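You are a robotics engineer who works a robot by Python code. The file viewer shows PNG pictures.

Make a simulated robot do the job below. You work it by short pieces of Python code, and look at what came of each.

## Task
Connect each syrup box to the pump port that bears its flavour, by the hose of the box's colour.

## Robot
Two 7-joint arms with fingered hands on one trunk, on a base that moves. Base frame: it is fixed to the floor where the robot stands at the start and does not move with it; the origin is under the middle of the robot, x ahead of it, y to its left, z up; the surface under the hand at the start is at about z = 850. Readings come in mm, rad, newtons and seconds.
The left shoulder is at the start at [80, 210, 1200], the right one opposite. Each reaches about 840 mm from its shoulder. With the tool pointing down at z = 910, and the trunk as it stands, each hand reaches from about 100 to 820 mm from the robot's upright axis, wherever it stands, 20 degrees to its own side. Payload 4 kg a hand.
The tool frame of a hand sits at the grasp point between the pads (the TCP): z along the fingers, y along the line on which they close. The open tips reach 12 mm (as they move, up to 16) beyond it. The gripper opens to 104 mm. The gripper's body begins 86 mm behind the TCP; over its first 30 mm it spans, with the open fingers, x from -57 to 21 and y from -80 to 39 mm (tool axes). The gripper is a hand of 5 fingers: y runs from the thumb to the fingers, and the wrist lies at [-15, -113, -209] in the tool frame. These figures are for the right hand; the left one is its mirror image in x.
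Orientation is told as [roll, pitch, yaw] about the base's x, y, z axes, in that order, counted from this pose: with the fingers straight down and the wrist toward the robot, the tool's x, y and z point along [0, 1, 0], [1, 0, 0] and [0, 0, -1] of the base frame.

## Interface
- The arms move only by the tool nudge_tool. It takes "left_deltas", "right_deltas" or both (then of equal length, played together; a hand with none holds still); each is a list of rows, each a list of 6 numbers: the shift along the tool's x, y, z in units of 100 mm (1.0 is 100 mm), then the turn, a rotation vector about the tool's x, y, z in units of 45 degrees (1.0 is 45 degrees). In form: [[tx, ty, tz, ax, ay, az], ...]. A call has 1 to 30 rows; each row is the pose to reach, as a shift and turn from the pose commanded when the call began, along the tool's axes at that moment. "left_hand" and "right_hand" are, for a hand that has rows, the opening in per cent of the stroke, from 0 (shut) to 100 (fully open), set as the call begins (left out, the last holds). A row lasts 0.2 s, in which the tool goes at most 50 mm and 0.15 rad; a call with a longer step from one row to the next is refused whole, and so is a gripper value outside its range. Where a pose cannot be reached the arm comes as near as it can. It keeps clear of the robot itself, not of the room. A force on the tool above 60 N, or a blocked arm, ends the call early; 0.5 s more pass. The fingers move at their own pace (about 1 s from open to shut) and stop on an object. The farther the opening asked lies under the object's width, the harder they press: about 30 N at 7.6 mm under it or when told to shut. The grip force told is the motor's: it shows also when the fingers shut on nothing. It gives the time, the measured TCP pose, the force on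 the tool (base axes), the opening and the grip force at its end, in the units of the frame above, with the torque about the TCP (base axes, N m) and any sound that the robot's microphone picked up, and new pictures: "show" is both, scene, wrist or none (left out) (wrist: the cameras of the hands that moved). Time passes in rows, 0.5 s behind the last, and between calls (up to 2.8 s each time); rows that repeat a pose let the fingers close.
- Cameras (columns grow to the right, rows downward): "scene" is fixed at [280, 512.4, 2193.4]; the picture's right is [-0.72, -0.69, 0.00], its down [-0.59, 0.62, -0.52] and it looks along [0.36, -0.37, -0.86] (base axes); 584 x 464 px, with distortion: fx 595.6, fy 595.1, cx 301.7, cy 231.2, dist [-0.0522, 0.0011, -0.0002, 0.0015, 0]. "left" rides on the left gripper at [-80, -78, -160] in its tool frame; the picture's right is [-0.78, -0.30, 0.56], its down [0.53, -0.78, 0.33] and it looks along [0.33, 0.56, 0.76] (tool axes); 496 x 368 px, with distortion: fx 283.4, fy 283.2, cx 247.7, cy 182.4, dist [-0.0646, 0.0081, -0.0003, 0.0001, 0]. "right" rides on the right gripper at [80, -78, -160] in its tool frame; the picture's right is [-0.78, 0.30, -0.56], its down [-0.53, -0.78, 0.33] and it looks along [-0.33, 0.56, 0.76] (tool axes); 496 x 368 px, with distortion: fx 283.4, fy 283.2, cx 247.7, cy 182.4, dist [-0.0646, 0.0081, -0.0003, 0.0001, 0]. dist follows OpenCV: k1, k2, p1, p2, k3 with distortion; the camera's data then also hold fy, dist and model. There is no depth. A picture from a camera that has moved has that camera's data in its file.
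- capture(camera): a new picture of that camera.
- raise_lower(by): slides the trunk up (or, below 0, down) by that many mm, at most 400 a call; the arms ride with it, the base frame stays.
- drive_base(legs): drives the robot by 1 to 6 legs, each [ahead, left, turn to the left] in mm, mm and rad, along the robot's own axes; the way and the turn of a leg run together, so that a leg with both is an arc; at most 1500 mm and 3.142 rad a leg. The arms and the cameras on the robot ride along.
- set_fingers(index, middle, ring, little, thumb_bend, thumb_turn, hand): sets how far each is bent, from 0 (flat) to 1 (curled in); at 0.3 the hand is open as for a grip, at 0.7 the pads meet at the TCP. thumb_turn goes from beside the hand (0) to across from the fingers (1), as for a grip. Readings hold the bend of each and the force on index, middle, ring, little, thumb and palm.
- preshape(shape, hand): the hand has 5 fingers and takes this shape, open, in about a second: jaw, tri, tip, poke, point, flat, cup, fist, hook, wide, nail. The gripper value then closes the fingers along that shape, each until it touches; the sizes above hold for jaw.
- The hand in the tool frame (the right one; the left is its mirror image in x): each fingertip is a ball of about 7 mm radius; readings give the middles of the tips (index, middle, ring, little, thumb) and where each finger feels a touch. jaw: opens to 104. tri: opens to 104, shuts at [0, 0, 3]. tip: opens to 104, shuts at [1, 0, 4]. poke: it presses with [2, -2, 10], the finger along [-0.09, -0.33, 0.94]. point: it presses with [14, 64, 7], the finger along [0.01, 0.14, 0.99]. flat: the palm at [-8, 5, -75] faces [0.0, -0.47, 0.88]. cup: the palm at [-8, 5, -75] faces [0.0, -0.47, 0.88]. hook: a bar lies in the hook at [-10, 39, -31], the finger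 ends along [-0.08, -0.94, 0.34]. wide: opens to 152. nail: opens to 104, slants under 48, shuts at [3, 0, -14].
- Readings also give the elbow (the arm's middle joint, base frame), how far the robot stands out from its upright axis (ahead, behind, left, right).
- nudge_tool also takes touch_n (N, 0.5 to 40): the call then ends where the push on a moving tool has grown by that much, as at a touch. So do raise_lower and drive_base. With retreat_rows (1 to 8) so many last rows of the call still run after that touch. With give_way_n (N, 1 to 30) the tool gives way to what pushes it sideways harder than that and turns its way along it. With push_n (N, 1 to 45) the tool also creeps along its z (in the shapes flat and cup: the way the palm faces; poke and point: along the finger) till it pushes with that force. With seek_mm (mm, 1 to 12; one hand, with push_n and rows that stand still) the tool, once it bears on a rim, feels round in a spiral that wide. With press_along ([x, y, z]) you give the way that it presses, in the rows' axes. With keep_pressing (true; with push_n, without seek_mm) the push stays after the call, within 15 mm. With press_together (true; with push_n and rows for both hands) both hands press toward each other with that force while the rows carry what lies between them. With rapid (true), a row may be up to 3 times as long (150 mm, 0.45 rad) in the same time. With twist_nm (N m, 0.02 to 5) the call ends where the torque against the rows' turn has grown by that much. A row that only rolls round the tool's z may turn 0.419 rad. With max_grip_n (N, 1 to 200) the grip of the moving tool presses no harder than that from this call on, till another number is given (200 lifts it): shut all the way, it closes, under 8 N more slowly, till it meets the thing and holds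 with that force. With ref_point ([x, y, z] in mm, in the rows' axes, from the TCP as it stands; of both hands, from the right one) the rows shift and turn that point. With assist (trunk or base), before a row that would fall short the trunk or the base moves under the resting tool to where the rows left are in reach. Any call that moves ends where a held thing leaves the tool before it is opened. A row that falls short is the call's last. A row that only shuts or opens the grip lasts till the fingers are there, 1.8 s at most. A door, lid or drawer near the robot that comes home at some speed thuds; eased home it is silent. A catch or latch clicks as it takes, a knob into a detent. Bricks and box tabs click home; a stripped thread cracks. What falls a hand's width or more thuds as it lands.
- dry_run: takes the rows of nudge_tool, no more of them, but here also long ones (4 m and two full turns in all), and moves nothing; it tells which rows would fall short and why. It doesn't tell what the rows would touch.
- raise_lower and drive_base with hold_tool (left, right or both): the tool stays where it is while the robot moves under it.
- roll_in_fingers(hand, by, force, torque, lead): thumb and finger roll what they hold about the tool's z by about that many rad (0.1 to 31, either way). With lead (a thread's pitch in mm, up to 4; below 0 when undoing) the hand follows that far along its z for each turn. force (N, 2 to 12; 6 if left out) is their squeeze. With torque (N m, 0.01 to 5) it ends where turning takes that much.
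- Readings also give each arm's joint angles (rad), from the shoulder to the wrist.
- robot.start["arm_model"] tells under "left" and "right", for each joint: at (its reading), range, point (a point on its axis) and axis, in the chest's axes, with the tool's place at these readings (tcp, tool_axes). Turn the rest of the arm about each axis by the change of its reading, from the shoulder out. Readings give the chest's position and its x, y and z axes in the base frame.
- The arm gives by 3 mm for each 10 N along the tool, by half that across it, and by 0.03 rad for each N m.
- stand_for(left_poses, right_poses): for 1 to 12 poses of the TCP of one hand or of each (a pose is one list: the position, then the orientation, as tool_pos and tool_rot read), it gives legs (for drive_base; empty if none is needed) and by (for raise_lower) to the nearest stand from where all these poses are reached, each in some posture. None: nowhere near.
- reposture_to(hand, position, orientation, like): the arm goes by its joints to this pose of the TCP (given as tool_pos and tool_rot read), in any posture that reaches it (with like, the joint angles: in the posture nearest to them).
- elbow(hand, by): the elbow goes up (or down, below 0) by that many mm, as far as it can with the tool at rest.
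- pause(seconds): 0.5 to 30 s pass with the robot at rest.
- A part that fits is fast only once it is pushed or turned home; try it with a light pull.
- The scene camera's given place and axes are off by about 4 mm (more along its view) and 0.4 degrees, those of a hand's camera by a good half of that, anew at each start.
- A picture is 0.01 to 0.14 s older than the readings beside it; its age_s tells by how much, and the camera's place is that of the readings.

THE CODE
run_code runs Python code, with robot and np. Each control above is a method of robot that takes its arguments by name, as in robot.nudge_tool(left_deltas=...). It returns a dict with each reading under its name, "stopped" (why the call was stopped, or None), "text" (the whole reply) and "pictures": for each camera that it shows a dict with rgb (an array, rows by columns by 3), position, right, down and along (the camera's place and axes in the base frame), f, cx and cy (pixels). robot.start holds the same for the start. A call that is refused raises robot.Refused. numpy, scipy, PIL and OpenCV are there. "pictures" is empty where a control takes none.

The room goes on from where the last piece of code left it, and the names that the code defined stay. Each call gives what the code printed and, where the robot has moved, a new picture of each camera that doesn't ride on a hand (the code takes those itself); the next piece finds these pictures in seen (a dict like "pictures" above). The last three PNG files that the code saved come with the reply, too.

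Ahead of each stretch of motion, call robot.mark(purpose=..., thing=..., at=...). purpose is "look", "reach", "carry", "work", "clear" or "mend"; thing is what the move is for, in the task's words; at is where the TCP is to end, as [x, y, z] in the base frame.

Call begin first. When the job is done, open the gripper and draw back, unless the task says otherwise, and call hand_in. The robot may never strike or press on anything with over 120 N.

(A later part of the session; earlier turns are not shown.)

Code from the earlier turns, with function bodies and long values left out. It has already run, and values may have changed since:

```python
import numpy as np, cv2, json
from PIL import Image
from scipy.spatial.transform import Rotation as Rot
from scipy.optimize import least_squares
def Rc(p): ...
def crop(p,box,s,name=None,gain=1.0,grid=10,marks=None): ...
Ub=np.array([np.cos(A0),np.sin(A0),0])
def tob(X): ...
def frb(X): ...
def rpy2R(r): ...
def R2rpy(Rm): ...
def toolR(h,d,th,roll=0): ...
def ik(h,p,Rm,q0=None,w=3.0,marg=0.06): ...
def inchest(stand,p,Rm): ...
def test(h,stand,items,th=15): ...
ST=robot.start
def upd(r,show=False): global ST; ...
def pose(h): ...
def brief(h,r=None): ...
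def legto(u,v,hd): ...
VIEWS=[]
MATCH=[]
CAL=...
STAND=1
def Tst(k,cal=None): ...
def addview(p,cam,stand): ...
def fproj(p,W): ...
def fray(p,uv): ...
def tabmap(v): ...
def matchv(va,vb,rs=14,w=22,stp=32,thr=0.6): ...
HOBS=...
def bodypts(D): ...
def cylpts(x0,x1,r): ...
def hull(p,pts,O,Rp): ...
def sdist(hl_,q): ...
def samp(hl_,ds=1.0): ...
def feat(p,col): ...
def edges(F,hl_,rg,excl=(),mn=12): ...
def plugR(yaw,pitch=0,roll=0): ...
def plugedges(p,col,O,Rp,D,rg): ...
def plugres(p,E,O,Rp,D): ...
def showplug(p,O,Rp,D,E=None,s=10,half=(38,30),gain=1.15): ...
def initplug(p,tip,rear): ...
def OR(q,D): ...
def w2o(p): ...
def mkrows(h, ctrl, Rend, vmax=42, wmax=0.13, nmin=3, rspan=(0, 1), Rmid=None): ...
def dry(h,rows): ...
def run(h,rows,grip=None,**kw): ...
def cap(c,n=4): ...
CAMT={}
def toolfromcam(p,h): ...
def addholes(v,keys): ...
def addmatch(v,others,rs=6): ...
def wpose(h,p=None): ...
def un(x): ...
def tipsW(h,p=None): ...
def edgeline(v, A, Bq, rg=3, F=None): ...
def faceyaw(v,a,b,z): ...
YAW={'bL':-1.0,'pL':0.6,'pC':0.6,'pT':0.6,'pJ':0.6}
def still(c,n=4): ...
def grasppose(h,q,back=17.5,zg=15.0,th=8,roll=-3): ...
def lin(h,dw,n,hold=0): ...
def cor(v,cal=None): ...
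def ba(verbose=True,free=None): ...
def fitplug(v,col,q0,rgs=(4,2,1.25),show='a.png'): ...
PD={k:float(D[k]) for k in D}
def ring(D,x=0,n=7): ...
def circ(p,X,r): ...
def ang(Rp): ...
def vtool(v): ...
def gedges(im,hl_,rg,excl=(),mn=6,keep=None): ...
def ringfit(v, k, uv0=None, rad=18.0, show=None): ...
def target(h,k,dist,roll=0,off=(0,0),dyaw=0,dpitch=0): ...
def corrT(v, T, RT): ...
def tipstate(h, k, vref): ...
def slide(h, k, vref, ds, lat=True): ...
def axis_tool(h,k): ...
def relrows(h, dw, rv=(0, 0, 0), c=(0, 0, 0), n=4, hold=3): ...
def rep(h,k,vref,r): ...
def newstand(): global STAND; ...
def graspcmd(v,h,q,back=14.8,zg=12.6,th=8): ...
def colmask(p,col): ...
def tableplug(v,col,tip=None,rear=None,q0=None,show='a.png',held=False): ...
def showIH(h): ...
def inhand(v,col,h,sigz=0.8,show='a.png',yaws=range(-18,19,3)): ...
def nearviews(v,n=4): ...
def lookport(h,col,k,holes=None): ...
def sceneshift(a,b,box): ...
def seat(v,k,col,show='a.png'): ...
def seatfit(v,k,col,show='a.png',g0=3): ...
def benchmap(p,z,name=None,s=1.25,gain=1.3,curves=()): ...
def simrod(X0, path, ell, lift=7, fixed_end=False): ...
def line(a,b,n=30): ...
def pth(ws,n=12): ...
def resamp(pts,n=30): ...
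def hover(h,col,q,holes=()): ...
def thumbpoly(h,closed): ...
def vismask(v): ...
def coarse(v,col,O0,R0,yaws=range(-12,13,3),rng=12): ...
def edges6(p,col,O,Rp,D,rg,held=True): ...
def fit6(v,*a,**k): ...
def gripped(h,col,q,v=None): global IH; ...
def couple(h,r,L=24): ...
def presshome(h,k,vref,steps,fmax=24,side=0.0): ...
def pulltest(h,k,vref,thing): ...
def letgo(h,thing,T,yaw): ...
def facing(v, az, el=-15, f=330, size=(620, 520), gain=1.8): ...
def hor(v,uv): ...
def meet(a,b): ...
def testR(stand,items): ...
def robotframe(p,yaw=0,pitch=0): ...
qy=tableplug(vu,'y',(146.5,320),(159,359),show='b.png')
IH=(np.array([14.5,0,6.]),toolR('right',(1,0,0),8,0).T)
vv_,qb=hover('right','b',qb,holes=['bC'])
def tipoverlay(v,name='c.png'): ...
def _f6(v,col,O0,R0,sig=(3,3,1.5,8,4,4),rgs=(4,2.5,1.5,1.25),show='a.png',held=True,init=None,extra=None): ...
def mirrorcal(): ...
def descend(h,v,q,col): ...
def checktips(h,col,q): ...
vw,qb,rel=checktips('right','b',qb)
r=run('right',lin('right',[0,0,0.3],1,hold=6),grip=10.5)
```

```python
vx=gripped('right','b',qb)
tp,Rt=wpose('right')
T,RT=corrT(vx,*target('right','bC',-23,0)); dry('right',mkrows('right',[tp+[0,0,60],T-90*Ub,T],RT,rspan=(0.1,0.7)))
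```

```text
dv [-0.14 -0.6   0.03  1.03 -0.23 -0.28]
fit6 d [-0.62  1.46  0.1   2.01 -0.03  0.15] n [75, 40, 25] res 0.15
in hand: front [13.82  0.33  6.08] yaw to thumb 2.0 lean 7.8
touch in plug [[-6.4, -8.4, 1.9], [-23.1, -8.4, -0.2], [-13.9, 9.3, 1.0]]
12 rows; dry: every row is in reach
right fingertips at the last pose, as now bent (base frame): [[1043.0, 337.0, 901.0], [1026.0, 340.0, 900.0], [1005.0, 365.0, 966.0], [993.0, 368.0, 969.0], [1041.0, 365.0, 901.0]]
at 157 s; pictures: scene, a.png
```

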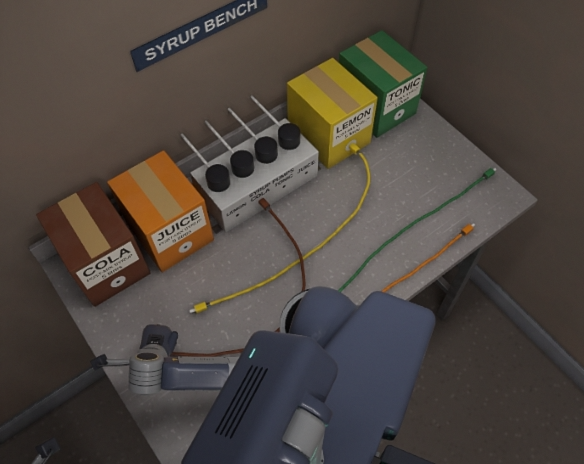

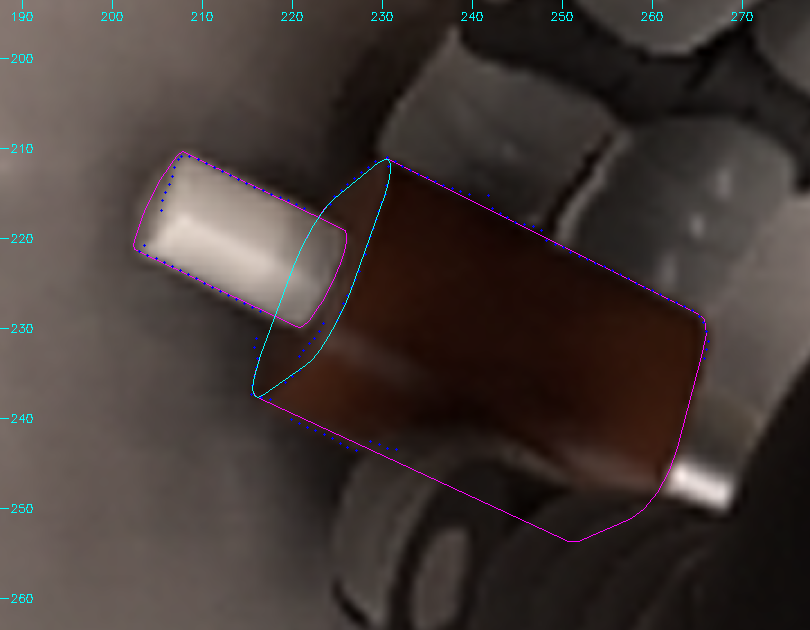

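```python
import inspect
print(IH)
print(wpose('right'))
```

```text
(array([13.82,  0.33,  6.08]), array([[ 0.99, -0.03,  0.14],
       [-0.03, -1.  , -0.  ],
       [ 0.14, -0.  , -0.99]]))
(array([853.29, 414.06, 864.25]), array([[ 0.72,  0.69,  0.1 ],
       [ 0.68, -0.73,  0.1 ],
       [ 0.14, -0.  , -0.99]]))
at 157 s; pictures: none, as the robot has not moved
```

```python
h='right';k='bC';col='b'
v=vx
T,RT=corrT(v,*target(h,k,56,0)); tp,Rt=wpose(h)
print(tob(tp),tob(T))
robot.mark(purpose='carry',thing='brown hose plug to the cola box',at=w2o(T).round().tolist())
rows=mkrows(h,[tp+[0,0,50],T-40*Ub+[0,0,5],T-20*Ub,T],RT,rspan=(0.12,1.0),vmax=25); dry(h,rows); r=run(h,rows)
```

```text
[777.06 543.81 864.25] [885.95 526.3  904.96]
11 rows; dry: every row is in reach
right fingertips at the last pose, as now bent (base frame): [[965.0, 352.0, 901.0], [948.0, 355.0, 900.0], [928.0, 380.0, 966.0], [916.0, 383.0, 968.0], [963.0, 380.0, 901.0]]
right t 159.9 pos [960.3 367.8 904.9] bench [890.04 515.05 904.9 ] rot [0.14, 0.004, -1.795] F [ 0.43 -0.13 -0.8 ] gap 14.5 grip 13.9
   q [-0.129, 0.848, -0.087, 0.843, -0.529, -2.011, 2.22] elbow [ 626.88  436.34 1057.1 ] ff [7.7, 5.2, 0.0, 0.0, 12.8, 0.0]
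   tips [[9.6, 13.9, 4.0], [-9.0, 14.9, 2.6], [-24.5, -5.7, -66.0], [-36.9, -5.1, -70.0], [0.6, -13.4, 3.1]]
   MSG ["right joints allow a turn about the tool's z of: [0.873, -5.236]"]
at 160 s; pictures: scene
```

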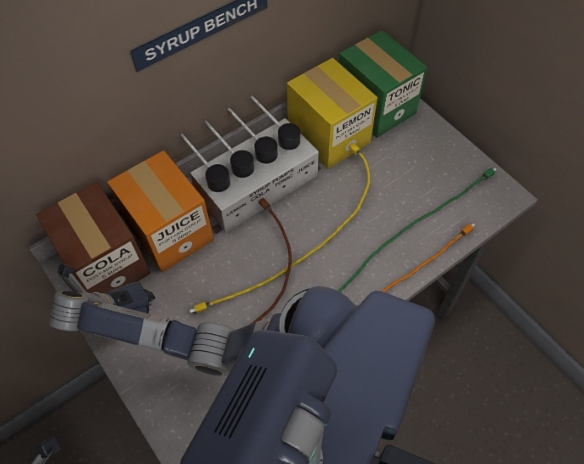

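```python
v,IH2=lookport(h,col,k,holes=['bC']); print(IH2)
```

```text
ring r 4.97 res 0.07
bC hole pred [122.94 179.66] seen [122.59 179.67]
dv [-0.41  0.47  0.87  0.13 -1.39  0.1 ] hole [970.15 524.09 900.64]
fit6 d [-0.46  0.42  0.61  1.   -0.89  0.19] n [74, 35, 25] res 0.11
plug angles [ 0.29 -0.93  0.38] tip [-55.73  -1.24   1.31]
(array([13.43, -0.06,  5.42]), array([[ 0.99, -0.05,  0.12],
       [-0.05, -1.  ,  0.  ],
       [ 0.12, -0.01, -0.99]]))
at 160 s; pictures: b.png, a.png
```

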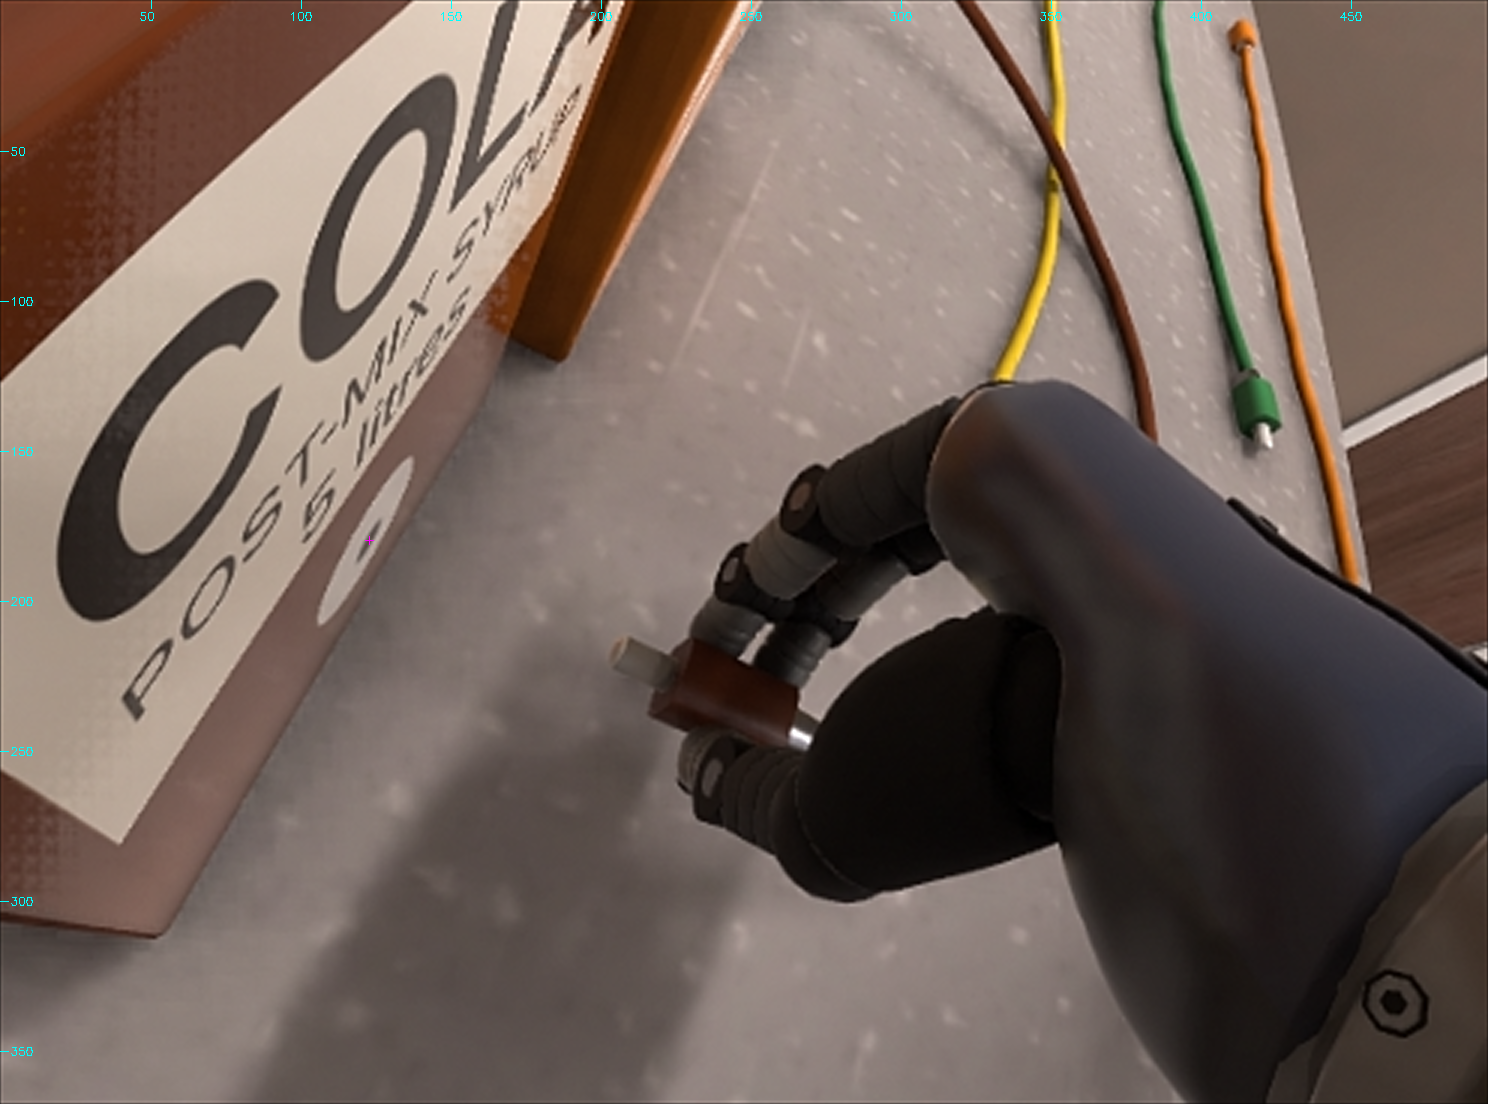

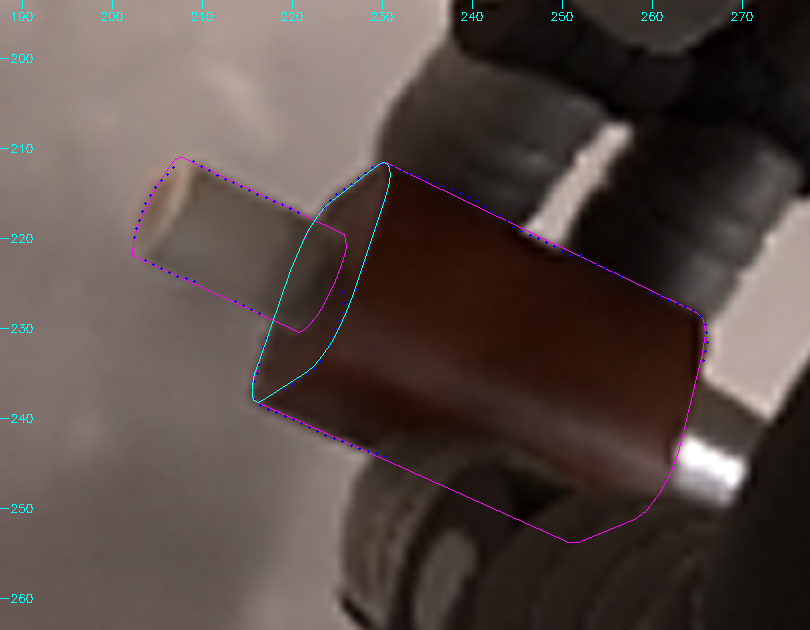

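```python
IH=IH2
T,RT=corrT(v,*target(h,k,6,0))
robot.mark(purpose='work',thing='brown plug into the cola box port',at=w2o(T+19*Ub).round().tolist())
r=run(h,mkrows(h,[T-25*Ub,T],RT,vmax=15,rspan=(0,0.7))); print(tipstate(h,k,v))
r=run(h,slide(h,k,v,[-5,-3.5,-2,0,2,4,6,8,8,8])); rep(h,k,v,r)
```

```text
right t 161.6 pos [1009.9  360.9  903.5] bench [940.11 516.08 903.5 ] rot [0.121, -0.001, -1.81] F [ 0.3   0.66 -0.5 ] gap 14.2 grip 13.8
   q [-0.091, 1.061, -0.065, 0.464, -0.513, -1.855, 2.257] elbow [ 663.29  453.11 1103.  ] ff [7.7, 4.6, 0.1, 0.0, 12.4, 0.0]
   tips [[9.6, 13.9, 4.0], [-9.0, 14.9, 2.6], [-24.5, -5.7, -66.0], [-36.9, -5.1, -70.0], [0.6, -13.4, 3.1]]
   MSG ["right joints allow a turn about the tool's z of: [0.175, -4.189]"]
[-4.13  1.42  0.95]
right t 163.9 pos [1017.9  357.3  902.5] bench [948.58 513.79 902.5 ] rot [0.115, -0.004, -1.811] F [-10.12  -0.71   1.7 ] gap 14.6 grip 14.3
   q [-0.082, 1.121, -0.061, 0.339, -0.51, -1.799, 2.272] elbow [ 670.4   452.93 1121.  ] ff [8.4, 5.4, 0.0, 0.1, 12.9, 0.0]
   tips [[7.1, 14.0, 3.8], [-9.0, 14.9, 2.6], [-24.5, -5.7, -66.0], [-36.9, -5.1, -70.0], [-1.7, -12.4, 1.5]]
   MSG ["right joints allow a turn about the tool's z of: [0.0, -4.014]"]
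   touch [[6.8, 8.6, 3.8], [-9.6, 10.6, 3.2], [-2.0, -8.5, 1.2]] Fmean [-9.45 -0.64  0.98] M [ 0.   -0.02 -0.04] tip [ 4.77 -1.2  -1.96]
at 164 s; pictures: scene
```

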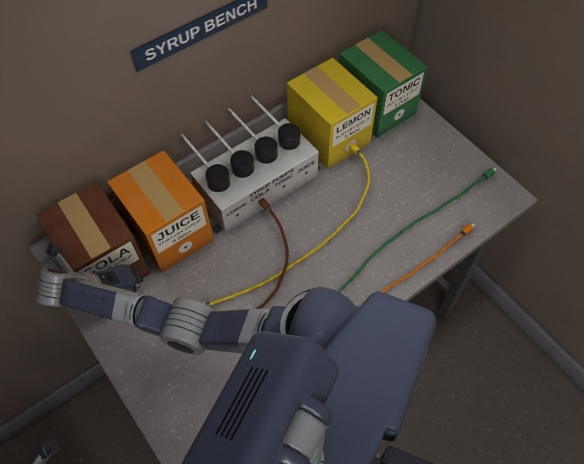

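```python
print(tipstate(h,k,v))
v2=addview(still(h),h,STAND); addmatch(v2,nearviews(v2),rs=6); ba(False); print(CAL['dv'].get(v2['i']))
IH3,O,Rp=inhand(v2,col,h); print('plug angles',ang(Rp),'tip',(O+PD['pl']*Rp[:,0]-CAL['H'][k])@plugR(YAW[k])); print(IH3)
crop(v2['p'],(160,170,300,280),9,'b.png',1.3,grid=10,marks=[fproj(cor(v2),CAL['H'][k])])
```

```text
[ 4.77 -1.2  -1.96]
[-0.73  0.31 -0.14  1.17  1.22 -3.57]
fit6 d [ 0.  0. -0.  0. -0.  0.] n [0, 0, 0] res 0.0
plug angles [-0.9   0.71 -0.01] tip [ 3.59 -0.95 -2.92]
(array([13.43, -0.06,  5.42]), array([[ 0.99, -0.05,  0.12],
       [-0.05, -1.  ,  0.  ],
       [ 0.12, -0.01, -0.99]]))
at 164 s; pictures: a.png, b.png
```

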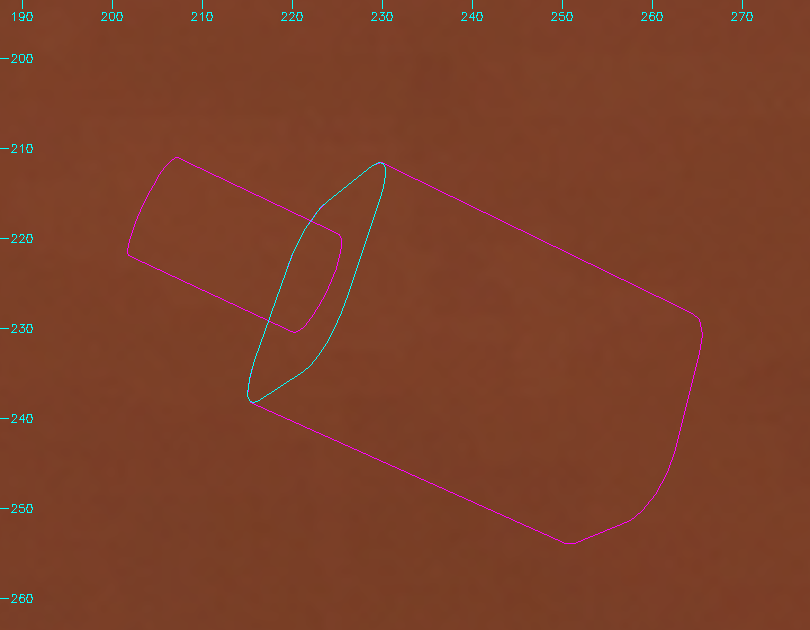

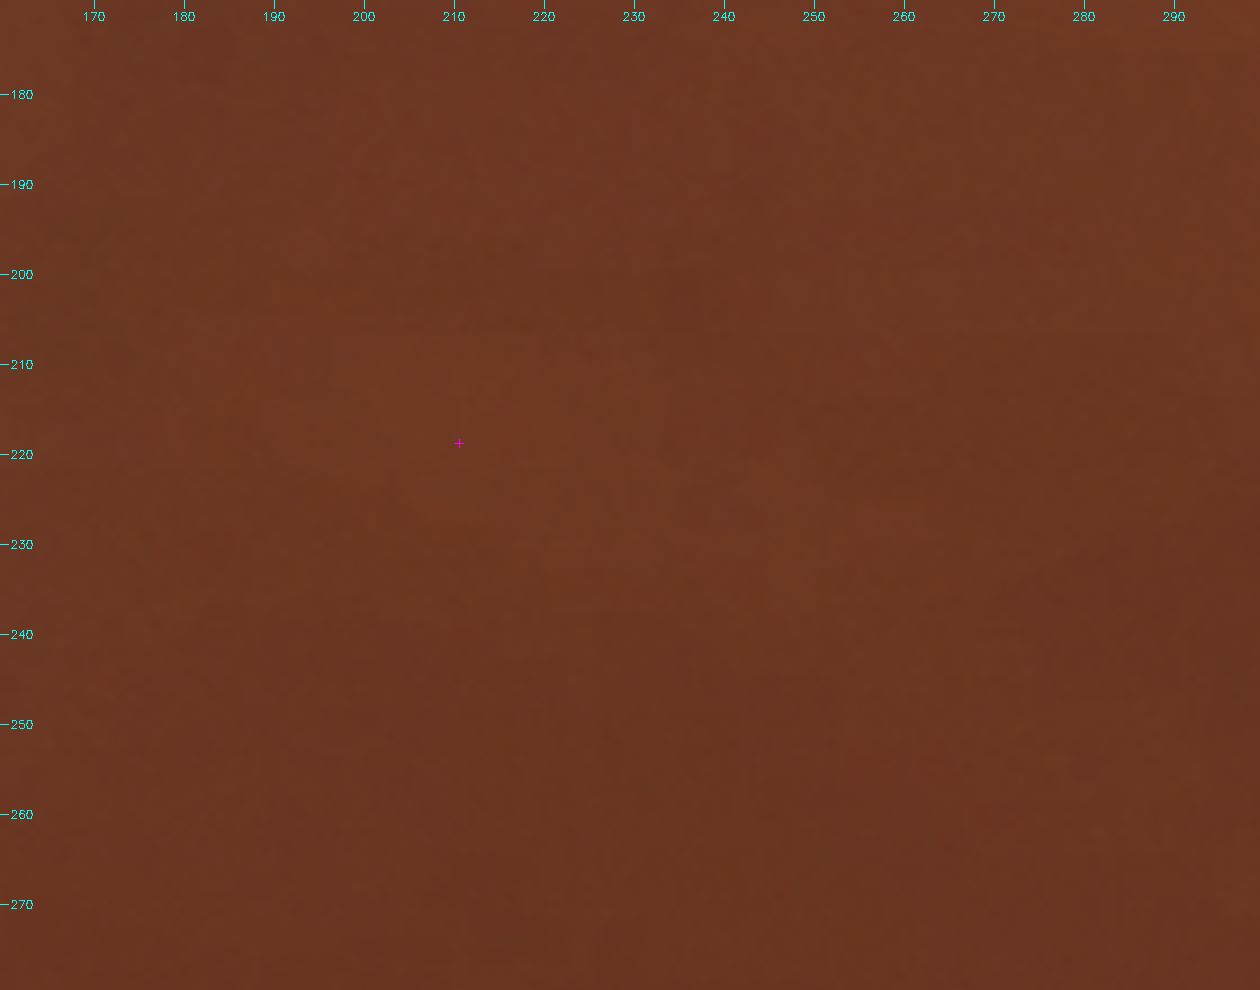

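```python
c=robot.capture(camera='right'); print({kk:c[kk] for kk in c if 'right_tool' in kk}); print(toolfromcam(c['pictures']['right'],'right')[0], ST['right_tool_pos'])
print(toolfromcam(v['p'],'right')[0])
print(len(VIEWS),v2['i'])
```

```text
{}
[1020.73  356.75  901.94] [1017.9, 357.3, 902.5]
[961.08 367.49 904.5 ]
32 31
at 164 s; pictures: none, as the robot has not moved
```

```python
def dropview(vv):
    i=vv['i']; assert i==len(VIEWS)-1
    print([type(m) for m in MATCH[-1:]], [ (m.keys() if isinstance(m,dict) else len(m)) for m in MATCH[-1:]])
dropview(v2)
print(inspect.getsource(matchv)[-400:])
def axrows(h,k,pts):
    Rt=wpose(h)[1]; Ra=plugR(YAW[k]); return [np.r_[Rt.T@Ra@np.array(p,float)/100,0,0,0].round(5).tolist() for p in pts]
robot.mark(purpose='mend',thing='brown plug into the cola box port',at=(np.array(ST[h+'_tool_pos'])+6*Ub).round().tolist())
a,b=1.5,1.5
r=run(h,axrows(h,k,[(-3.5,0,0),(-7,.5*a,.5*b),(-7.5,a,b),(-6.5,a,b),(-5,a,b),(-3,a,b),(-1,a,b),(1,a,b),(1,a,b),(1,a,b)])); rep(h,k,v,r)
```

```text
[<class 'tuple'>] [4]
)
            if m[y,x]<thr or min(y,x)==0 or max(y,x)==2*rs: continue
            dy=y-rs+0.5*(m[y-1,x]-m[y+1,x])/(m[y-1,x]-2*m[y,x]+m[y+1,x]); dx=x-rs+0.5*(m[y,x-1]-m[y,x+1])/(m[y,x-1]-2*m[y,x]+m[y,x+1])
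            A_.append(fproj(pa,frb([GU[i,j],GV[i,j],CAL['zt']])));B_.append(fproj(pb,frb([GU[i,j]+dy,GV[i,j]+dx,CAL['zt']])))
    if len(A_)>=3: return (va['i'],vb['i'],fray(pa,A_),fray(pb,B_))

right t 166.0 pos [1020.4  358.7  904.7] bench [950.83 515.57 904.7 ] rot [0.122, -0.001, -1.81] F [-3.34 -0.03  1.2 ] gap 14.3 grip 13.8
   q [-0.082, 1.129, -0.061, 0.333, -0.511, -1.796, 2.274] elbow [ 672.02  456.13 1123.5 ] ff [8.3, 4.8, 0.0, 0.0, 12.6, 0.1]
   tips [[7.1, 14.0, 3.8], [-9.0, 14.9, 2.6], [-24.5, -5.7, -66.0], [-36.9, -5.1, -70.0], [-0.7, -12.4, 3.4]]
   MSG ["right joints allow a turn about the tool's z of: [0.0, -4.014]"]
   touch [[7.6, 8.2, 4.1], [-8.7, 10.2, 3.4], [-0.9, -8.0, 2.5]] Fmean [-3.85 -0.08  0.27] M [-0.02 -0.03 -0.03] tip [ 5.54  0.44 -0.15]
at 166 s; pictures: scene
```

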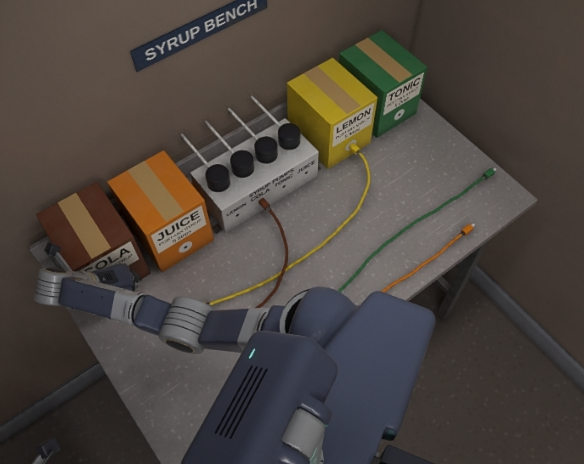

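```python
MATCH[:]=[m for m in MATCH if 31 not in m[:2]]
robot.mark(purpose='work',thing='press the brown plug home in the cola box',at=(np.array(ST[h+'_tool_pos'])+9*Ub).round().tolist())
r=run(h,axrows(h,k,[(1,0,0),(2,0,0),(2,0,0),(2,0,0)]),grip=6.8); rep(h,k,v,r)
print(presshome(h,k,v,[4,3,3,3,3],side=1.0))
```

```text
right t 167.3 pos [1023.5  358.6  903.9] bench [953.9  515.96 903.9 ] rot [0.122, 0.0, -1.81] F [-2.6   0.39  0.2 ] gap 12.1 grip 22.4
   q [-0.08, 1.138, -0.061, 0.316, -0.511, -1.787, 2.276] elbow [ 674.91  456.39 1124.6 ] ff [12.9, 8.7, 0.0, 0.0, 21.5, 0.0]
   tips [[8.7, 13.1, 3.6], [-8.5, 14.0, 2.8], [-24.5, -5.7, -66.0], [-36.9, -5.1, -70.0], [0.0, -12.6, 3.3]]
   MSG ["right joints allow a turn about the tool's z of: [0.0, -4.014]"]
   touch [[8.7, 8.6, 4.3], [-8.0, 10.0, 2.9], [0.2, -8.2, 2.9]] Fmean [-2.73 -0.69  0.36] M [-0.    0.01  0.01] tip [ 9.71  0.02 -0.06]
right t 168.1 pos [1025.4  358.1  903. ] bench [955.86 515.77 903.  ] rot [0.114, -0.004, -1.814] F [-7.33 -2.29  0.5 ] gap 12.6 grip 22.8
   q [-0.08, 1.175, -0.059, 0.243, -0.508, -1.761, 2.29] elbow [ 677.88  460.61 1133.5 ] ff [13.2, 7.9, 0.1, 0.0, 19.0, 0.1]
   tips [[8.7, 13.1, 3.6], [-8.9, 15.3, 2.8], [-24.5, -5.7, -66.0], [-36.9, -5.1, -70.0], [-1.4, -13.0, 3.1]]
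   MSG ["right joints allow a turn about the tool's z of: [0.0, -3.84]"]
   >> F [-7.77 -1.85  1.06] couple [-11. -16.   4.] tip [12.42  1.53 -0.9 ]
right t 169.0 pos [1026.8  357.9  903.5] bench [957.27 515.79 903.5 ] rot [0.113, -0.006, -1.816] F [-11.29  -2.21   1.1 ] gap 12.3 grip 21.1
   q [-0.08, 1.199, -0.058, 0.195, -0.506, -1.742, 2.3] elbow [ 679.28  457.59 1144.2 ] ff [14.0, 8.7, 0.0, 0.0, 19.6, 0.0]
   tips [[8.7, 13.1, 3.6], [-8.9, 15.3, 2.8], [-24.5, -5.7, -66.0], [-36.9, -5.1, -70.0], [-1.4, -13.0, 3.1]]
   MSG ["right joints allow a turn about the tool's z of: [0.0, -3.84]"]
   >> F [-11.94  -2.45   1.2 ] couple [ 11.  37. -21.] tip [11.99  1.48 -0.93]
right t 170.3 pos [1030.8  357.5  903.2] bench [961.28 516.03 903.2 ] rot [0.118, -0.004, -1.812] F [-10.69  -2.83   1.9 ] gap 13.1 grip 23.7
   q [-0.08, 1.23, -0.058, 0.136, -0.506, -1.712, 2.311] elbow [ 684.92  463.46 1151.  ] ff [14.5, 8.7, 0.0, 0.0, 21.9, 0.0]
   tips [[5.7, 14.5, 3.7], [-10.2, 15.4, 2.9], [-24.5, -5.7, -66.0], [-36.9, -5.1, -70.0], [-1.4, -13.0, 3.1]]
   MSG ["right joints allow a turn about the tool's z of: [0.0, -3.84]", 'heard: snap']
   >> F [-10.69  -2.77   1.56] couple [ 34. -88. 116.] tip [18.11  1.18  0.41]
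SNAP
True
at 170 s; pictures: scene
```

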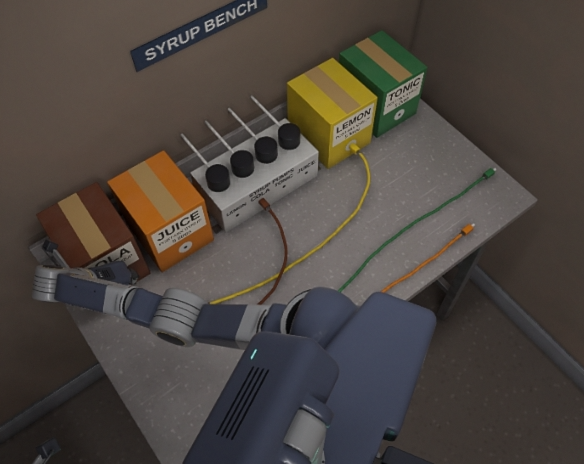

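```python
F=pulltest(h,k,v,'the brown plug in the cola box'); print(F)
if F>3.5: r=letgo(h,'brown plug in the cola box',frb([862,505,945]),14)
```

```text
right t 171.6 pos [1028.8  356.7  903.8] bench [959.44 514.92 903.8 ] rot [0.123, 0.001, -1.808] F [ 5.72  0.31 -0.2 ] gap 12.8 grip 21.9
   q [-0.08, 1.154, -0.063, 0.291, -0.513, -1.772, 2.281] elbow [ 674.96  458.62 1131.5 ] ff [12.6, 7.4, 0.0, 0.0, 20.1, 0.0]
   tips [[5.7, 14.5, 3.7], [-9.0, 14.2, 4.1], [-24.5, -5.7, -66.0], [-36.9, -5.1, -70.0], [2.0, -13.1, 2.9]]
   MSG ["right joints allow a turn about the tool's z of: [0.0, -4.014]"]
   touch [[6.3, 9.7, 3.5], [-8.9, 10.3, 3.3], [0.7, -8.2, 3.3]] Fmean [ 5.86 -0.78 -0.26] M [-0.04  0.    0.09] tip [14.6   1.37 -0.38]
5.8576308605427805
right t 173.2 pos [1026.4  359.   903.1] bench [956.7  516.81 903.1 ] rot [0.12, -0.002, -1.81] F [ 0.53  0.49 -0.5 ] gap 35.8 grip 0.1
   q [-0.08, 1.152, -0.061, 0.291, -0.51, -1.775, 2.281] elbow [ 675.6  456.5 1129.2] ff [0.0, 0.1, 0.0, 0.0, 0.0, 0.1]
   tips [[7.7, 25.3, 4.0], [-8.4, 24.7, 3.4], [-24.6, -6.9, -56.7], [-37.2, -7.8, -61.2], [0.3, -25.7, 2.8]]
   MSG ["right joints allow a turn about the tool's z of: [0.0, -4.014]"]
right t 175.8 pos [931.2 355.3 946. ] bench [863.29 498.1  946.  ] rot [0.143, -0.004, -1.503] F [ 0.28  0.15 -1.  ] gap 35.8 grip 0.1
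   q [-0.269, 0.672, 0.117, 1.278, -0.798, -2.011, 1.758] elbow [ 576.96  431.89 1023.7 ] ff [0.0, 0.1, 0.0, 0.0, 0.1, 0.0]
   tips [[7.7, 25.3, 4.0], [-8.4, 24.7, 3.4], [-25.0, -7.3, -54.8], [-37.2, -7.8, -61.2], [0.3, -25.7, 2.8]]
   MSG ["right joints allow a turn about the tool's z of: [1.571, -5.236]"]
at 176 s; pictures: scene
```

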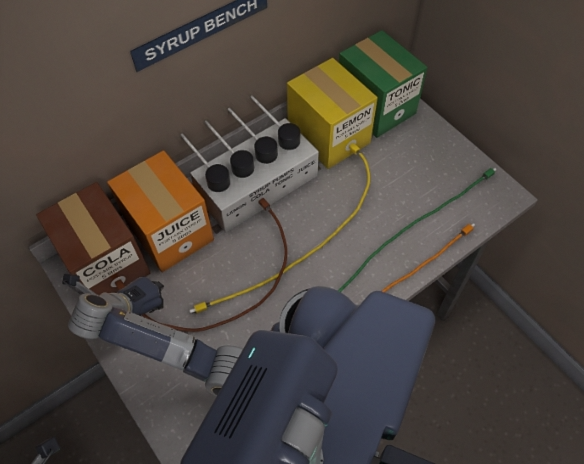

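```python
v=addview(still(h),h,STAND); addmatch(v,nearviews(v),rs=6); ba(False); print(CAL['dv'][v['i']]); seatfit(v,k,col)
crop(v['p'],(0,0,496,368),2,'c.png',1.3,grid=50)
sc=still('scene',8); benchmap(cor(dict(VIEWS[0],p=sc)),858,'b.png'); print(qy)
```

```text
[ 0.09 -1.42 -0.61 -0.1  -0.26 -0.15]
bC gap 0.6 angles [-1.39 -0.99  1.4 ] off [0.41 0.12] inliers 111 114
[814.38 406.16  77.04]
at 176 s; pictures: a.png, c.png, b.png
```

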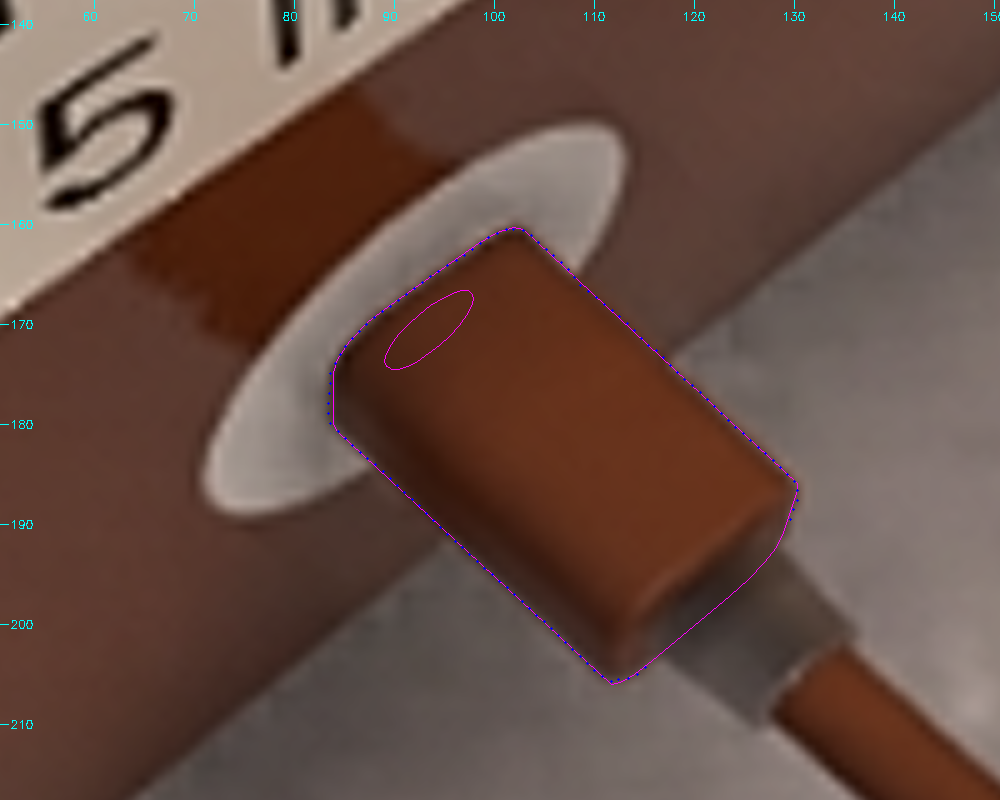

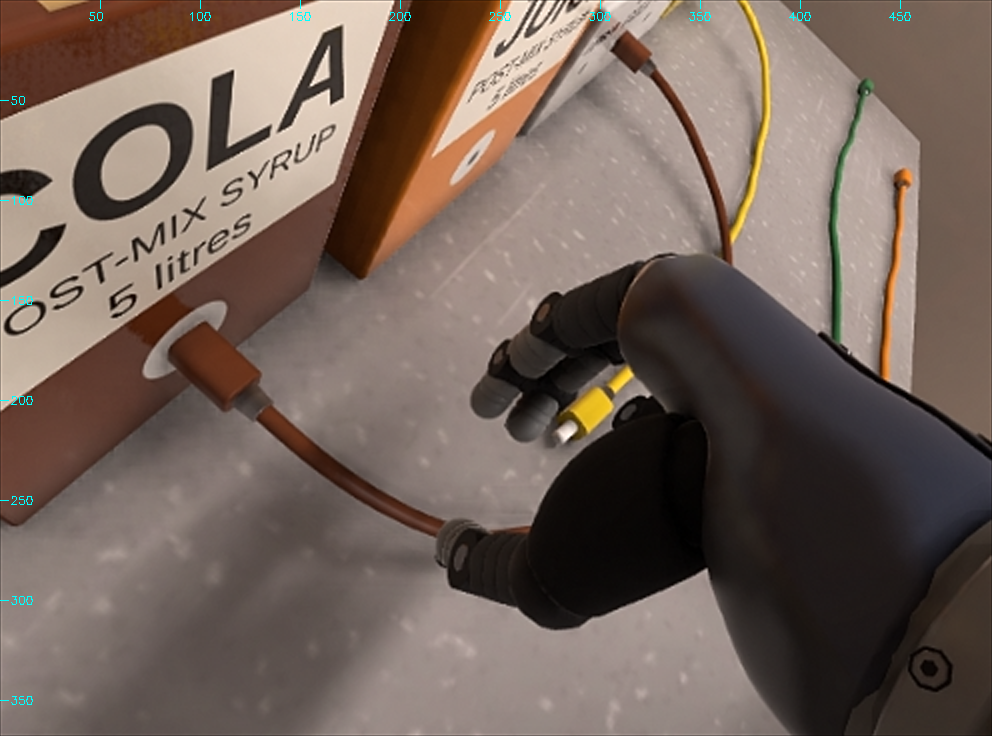

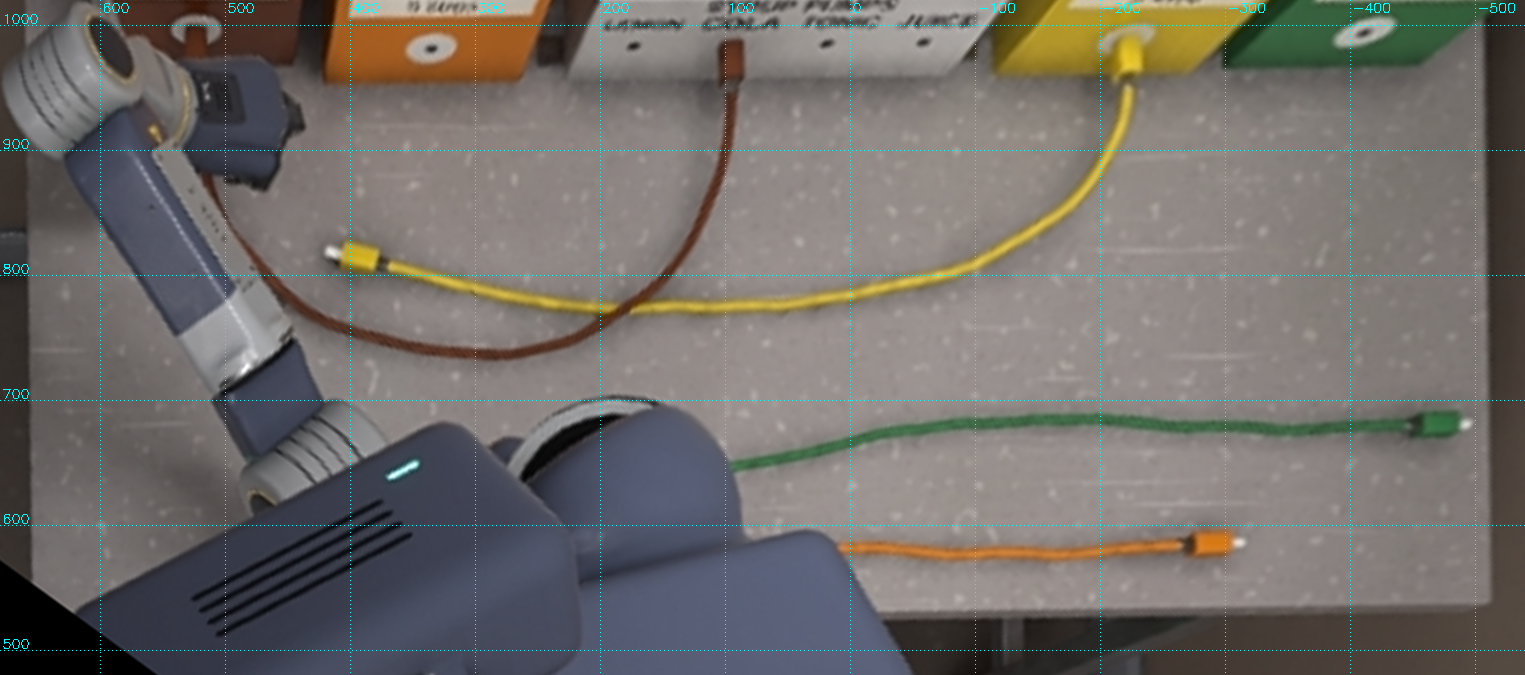

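```python
col='y';k='pL'
qy=tableplug(v,col,q0=qy)
g,Rg=graspcmd(v,h,qy); tp,Rt=wpose(h); print(tob(tp),tob(g))
rows=mkrows(h,[(tp+g)/2+[0,0,45],g+[0,0,60],g+[0,0,32]],Rg,rspan=(0,0.85)); dry(h,rows)
IHs=IH
for d in (58,-23):
    T,RT=corrT(v,*target(h,k,d,0)); dry(h,[np.r_[Rt.T@(T-tp)/100,Rot.from_matrix(Rt.T@RT).as_rotvec()/(np.pi/4)].tolist()])
```

```text
fit6 d [ 1.08 -1.06 -0.05 -1.03 -0.08 -0.39] n [43, 13, 11] res 0.14
plug [815.66 406.98  76.01] z 8.9 [-0.08 -0.39]
[860.4  508.48 945.89] [811.72 394.01 864.05]
11 rows; dry: every row is in reach
right fingertips at the last pose, as now bent (base frame): [[891.0, 248.0, 893.0], [884.0, 232.0, 890.0], [845.0, 223.0, 946.0], [838.0, 212.0, 951.0], [841.0, 261.0, 892.0]]
1 rows; dry: every row is in reach
right fingertips at the last pose, as now bent (base frame): [[891.0, 8.0, 901.0], [875.0, 12.0, 899.0], [859.0, 48.0, 955.0], [846.0, 52.0, 961.0], [894.0, 60.0, 901.0]]
1 rows; dry: every row is in reach
right fingertips at the last pose, as now bent (base frame): [[971.0, -5.0, 901.0], [954.0, -1.0, 899.0], [939.0, 35.0, 956.0], [926.0, 39.0, 961.0], [974.0, 47.0, 901.0]]
at 176 s; pictures: scene, a.png
```

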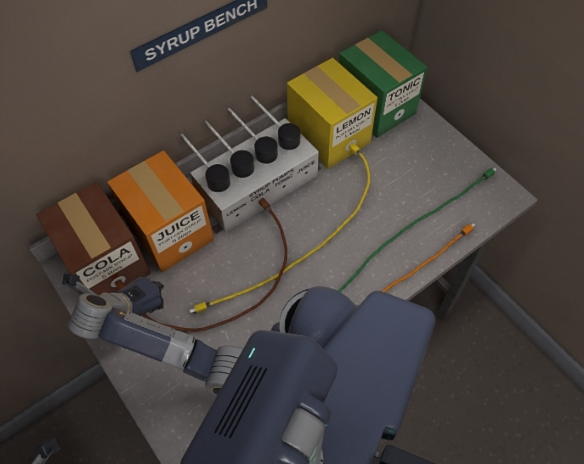

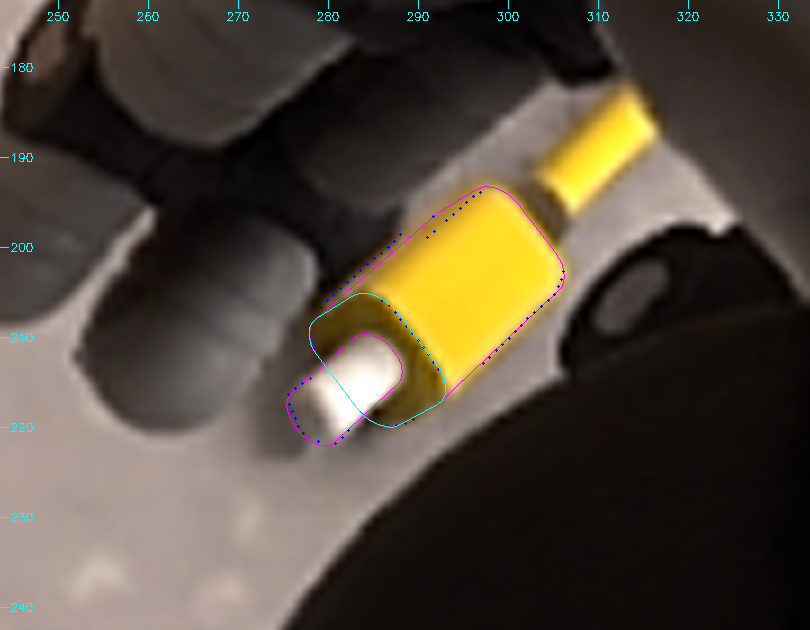

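```python
robot.mark(purpose='reach',thing='yellow hose free plug',at=w2o(g).round().tolist())
r=run(h,rows,grip=34)
```

```text
right t 178.4 pos [862.5 248.5 895.4] bench [812.34 381.78 895.4 ] rot [0.143, 0.0, -0.419] F [ 0.07  0.21 -0.1 ] gap 35.8 grip 0.0
   q [0.061, -0.037, 0.209, 1.984, -0.19, -1.318, 0.541] elbow [428.65 299.36 972.4 ] ff [0.1, 0.0, 0.1, 0.0, 0.1, 0.0]
   tips [[7.7, 25.3, 4.0], [-8.4, 24.7, 3.4], [-25.0, -7.3, -54.8], [-37.2, -7.8, -61.2], [0.3, -25.7, 2.8]]
   MSG ["right joints allow a turn about the tool's z of: [3.316, -4.189]"]
at 178 s; pictures: scene
```

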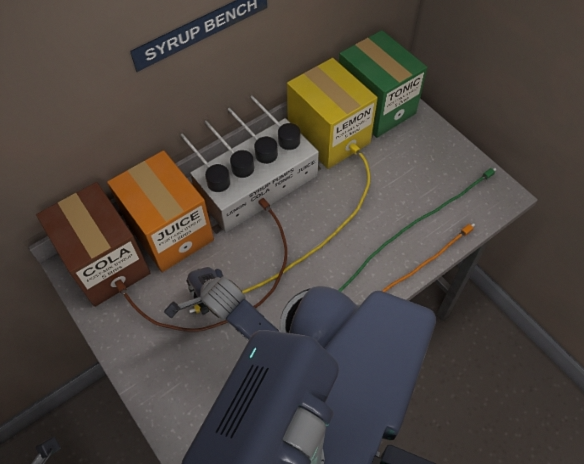

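```python
v,qy=hover(h,col,qy)
```

```text
dv [ 0.15  0.08 -0.09  0.01  0.66  0.21]
fit6 d [0.14 0.45 0.2  0.02 0.83 1.52] n [76, 39, 12] res 0.13
plug [815.44 406.45  76.03] z 9.2 [0.83 1.52]
at 178 s; pictures: b.png, a.png
```

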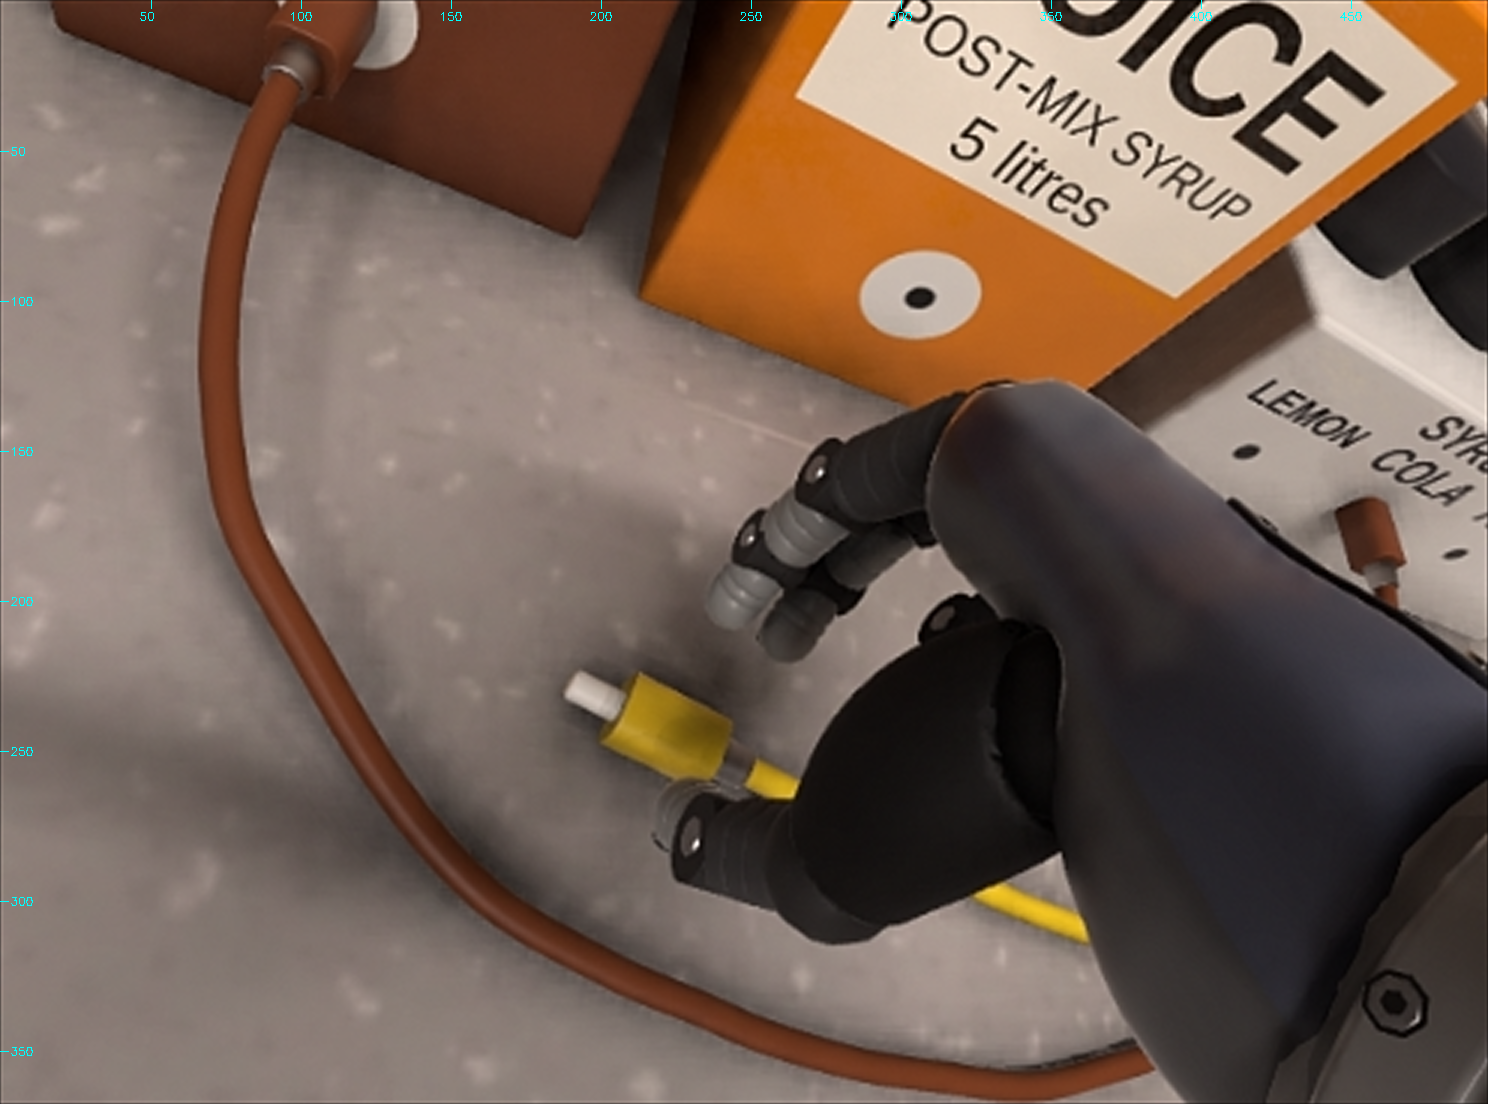

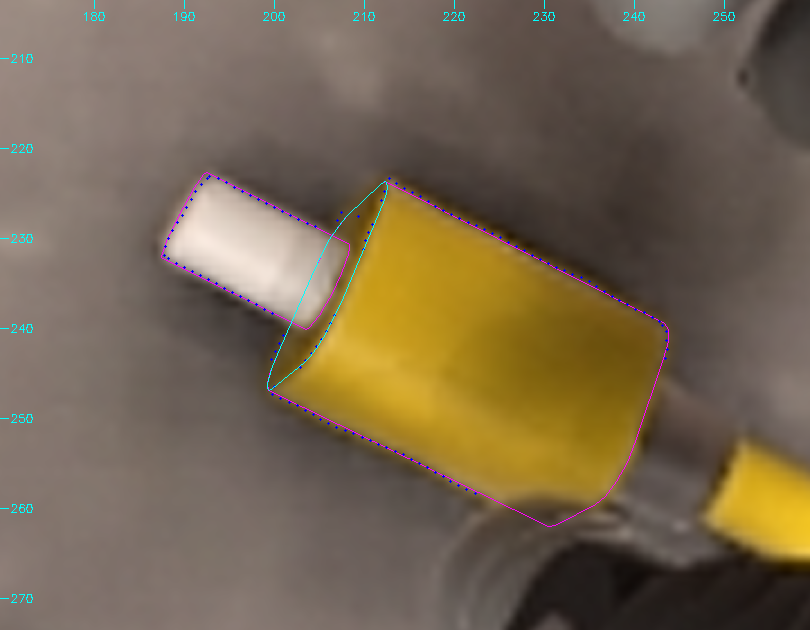

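```python
for kk in ['bJ','pL','pT']:
    uh=ringfit(v,kk,rad=4.6); print(kk,fproj(cor(v),CAL['H'][kk]),uh); HOBS.append((v['i'],kk,uh))
ba(False); print({kk:tob(CAL['H'][kk]).round(1).tolist() for kk in ['bJ','pL','pT']}, CAL['dv'][v['i']])
qy=tableplug(v,col,q0=qy,show=None)
descend(h,v,qy,col)
```

```text
ring r 4.63 res 0.02
bJ [305.96  98.97] [306.17  98.95]
ring r 4.62 res 0.05
pL [414.72 150.3 ] [415.01 150.26]
ring r 4.59 res 0.06
pT [484.16 184.21] [484.69 184.24]
{'bJ': [956.0, 342.0, 900.7], 'pL': [958.2, 184.8, 900.5], 'pT': [960.1, 35.5, 900.6]} [ 0.15 -0.15 -0.11  0.92  0.66  0.67]
fit6 d [-0.08 -0.06  0.19  0.02  0.79  1.5 ] n [76, 39, 12] res 0.13
plug [815.47 406.36  76.05] z 9.2 [0.79 1.5 ]
right t 179.7 pos [865.  249.6 864.4] bench [814.64 383.27 864.4 ] rot [0.144, 0.001, -0.418] F [ 0.02 -0.1   0.4 ] gap 29.3 grip 0.0
   q [0.056, -0.075, 0.201, 1.904, -0.199, -1.204, 0.579] elbow [418.91 292.54 973.5 ] ff [0.0, 1.2, 0.0, 0.0, 0.0, 0.0]
   tips [[7.4, 22.5, 4.3], [-8.5, 22.5, 3.8], [-25.0, -7.3, -54.8], [-35.9, -8.2, -62.2], [0.2, -22.8, 2.9]]
   MSG ["right joints allow a turn about the tool's z of: [3.316, -4.014]"]
[None, [-12.9, 21.3, 12.0], None, None, None] err [ 1.35  2.16 -0.25]
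at 180 s; pictures: scene
```

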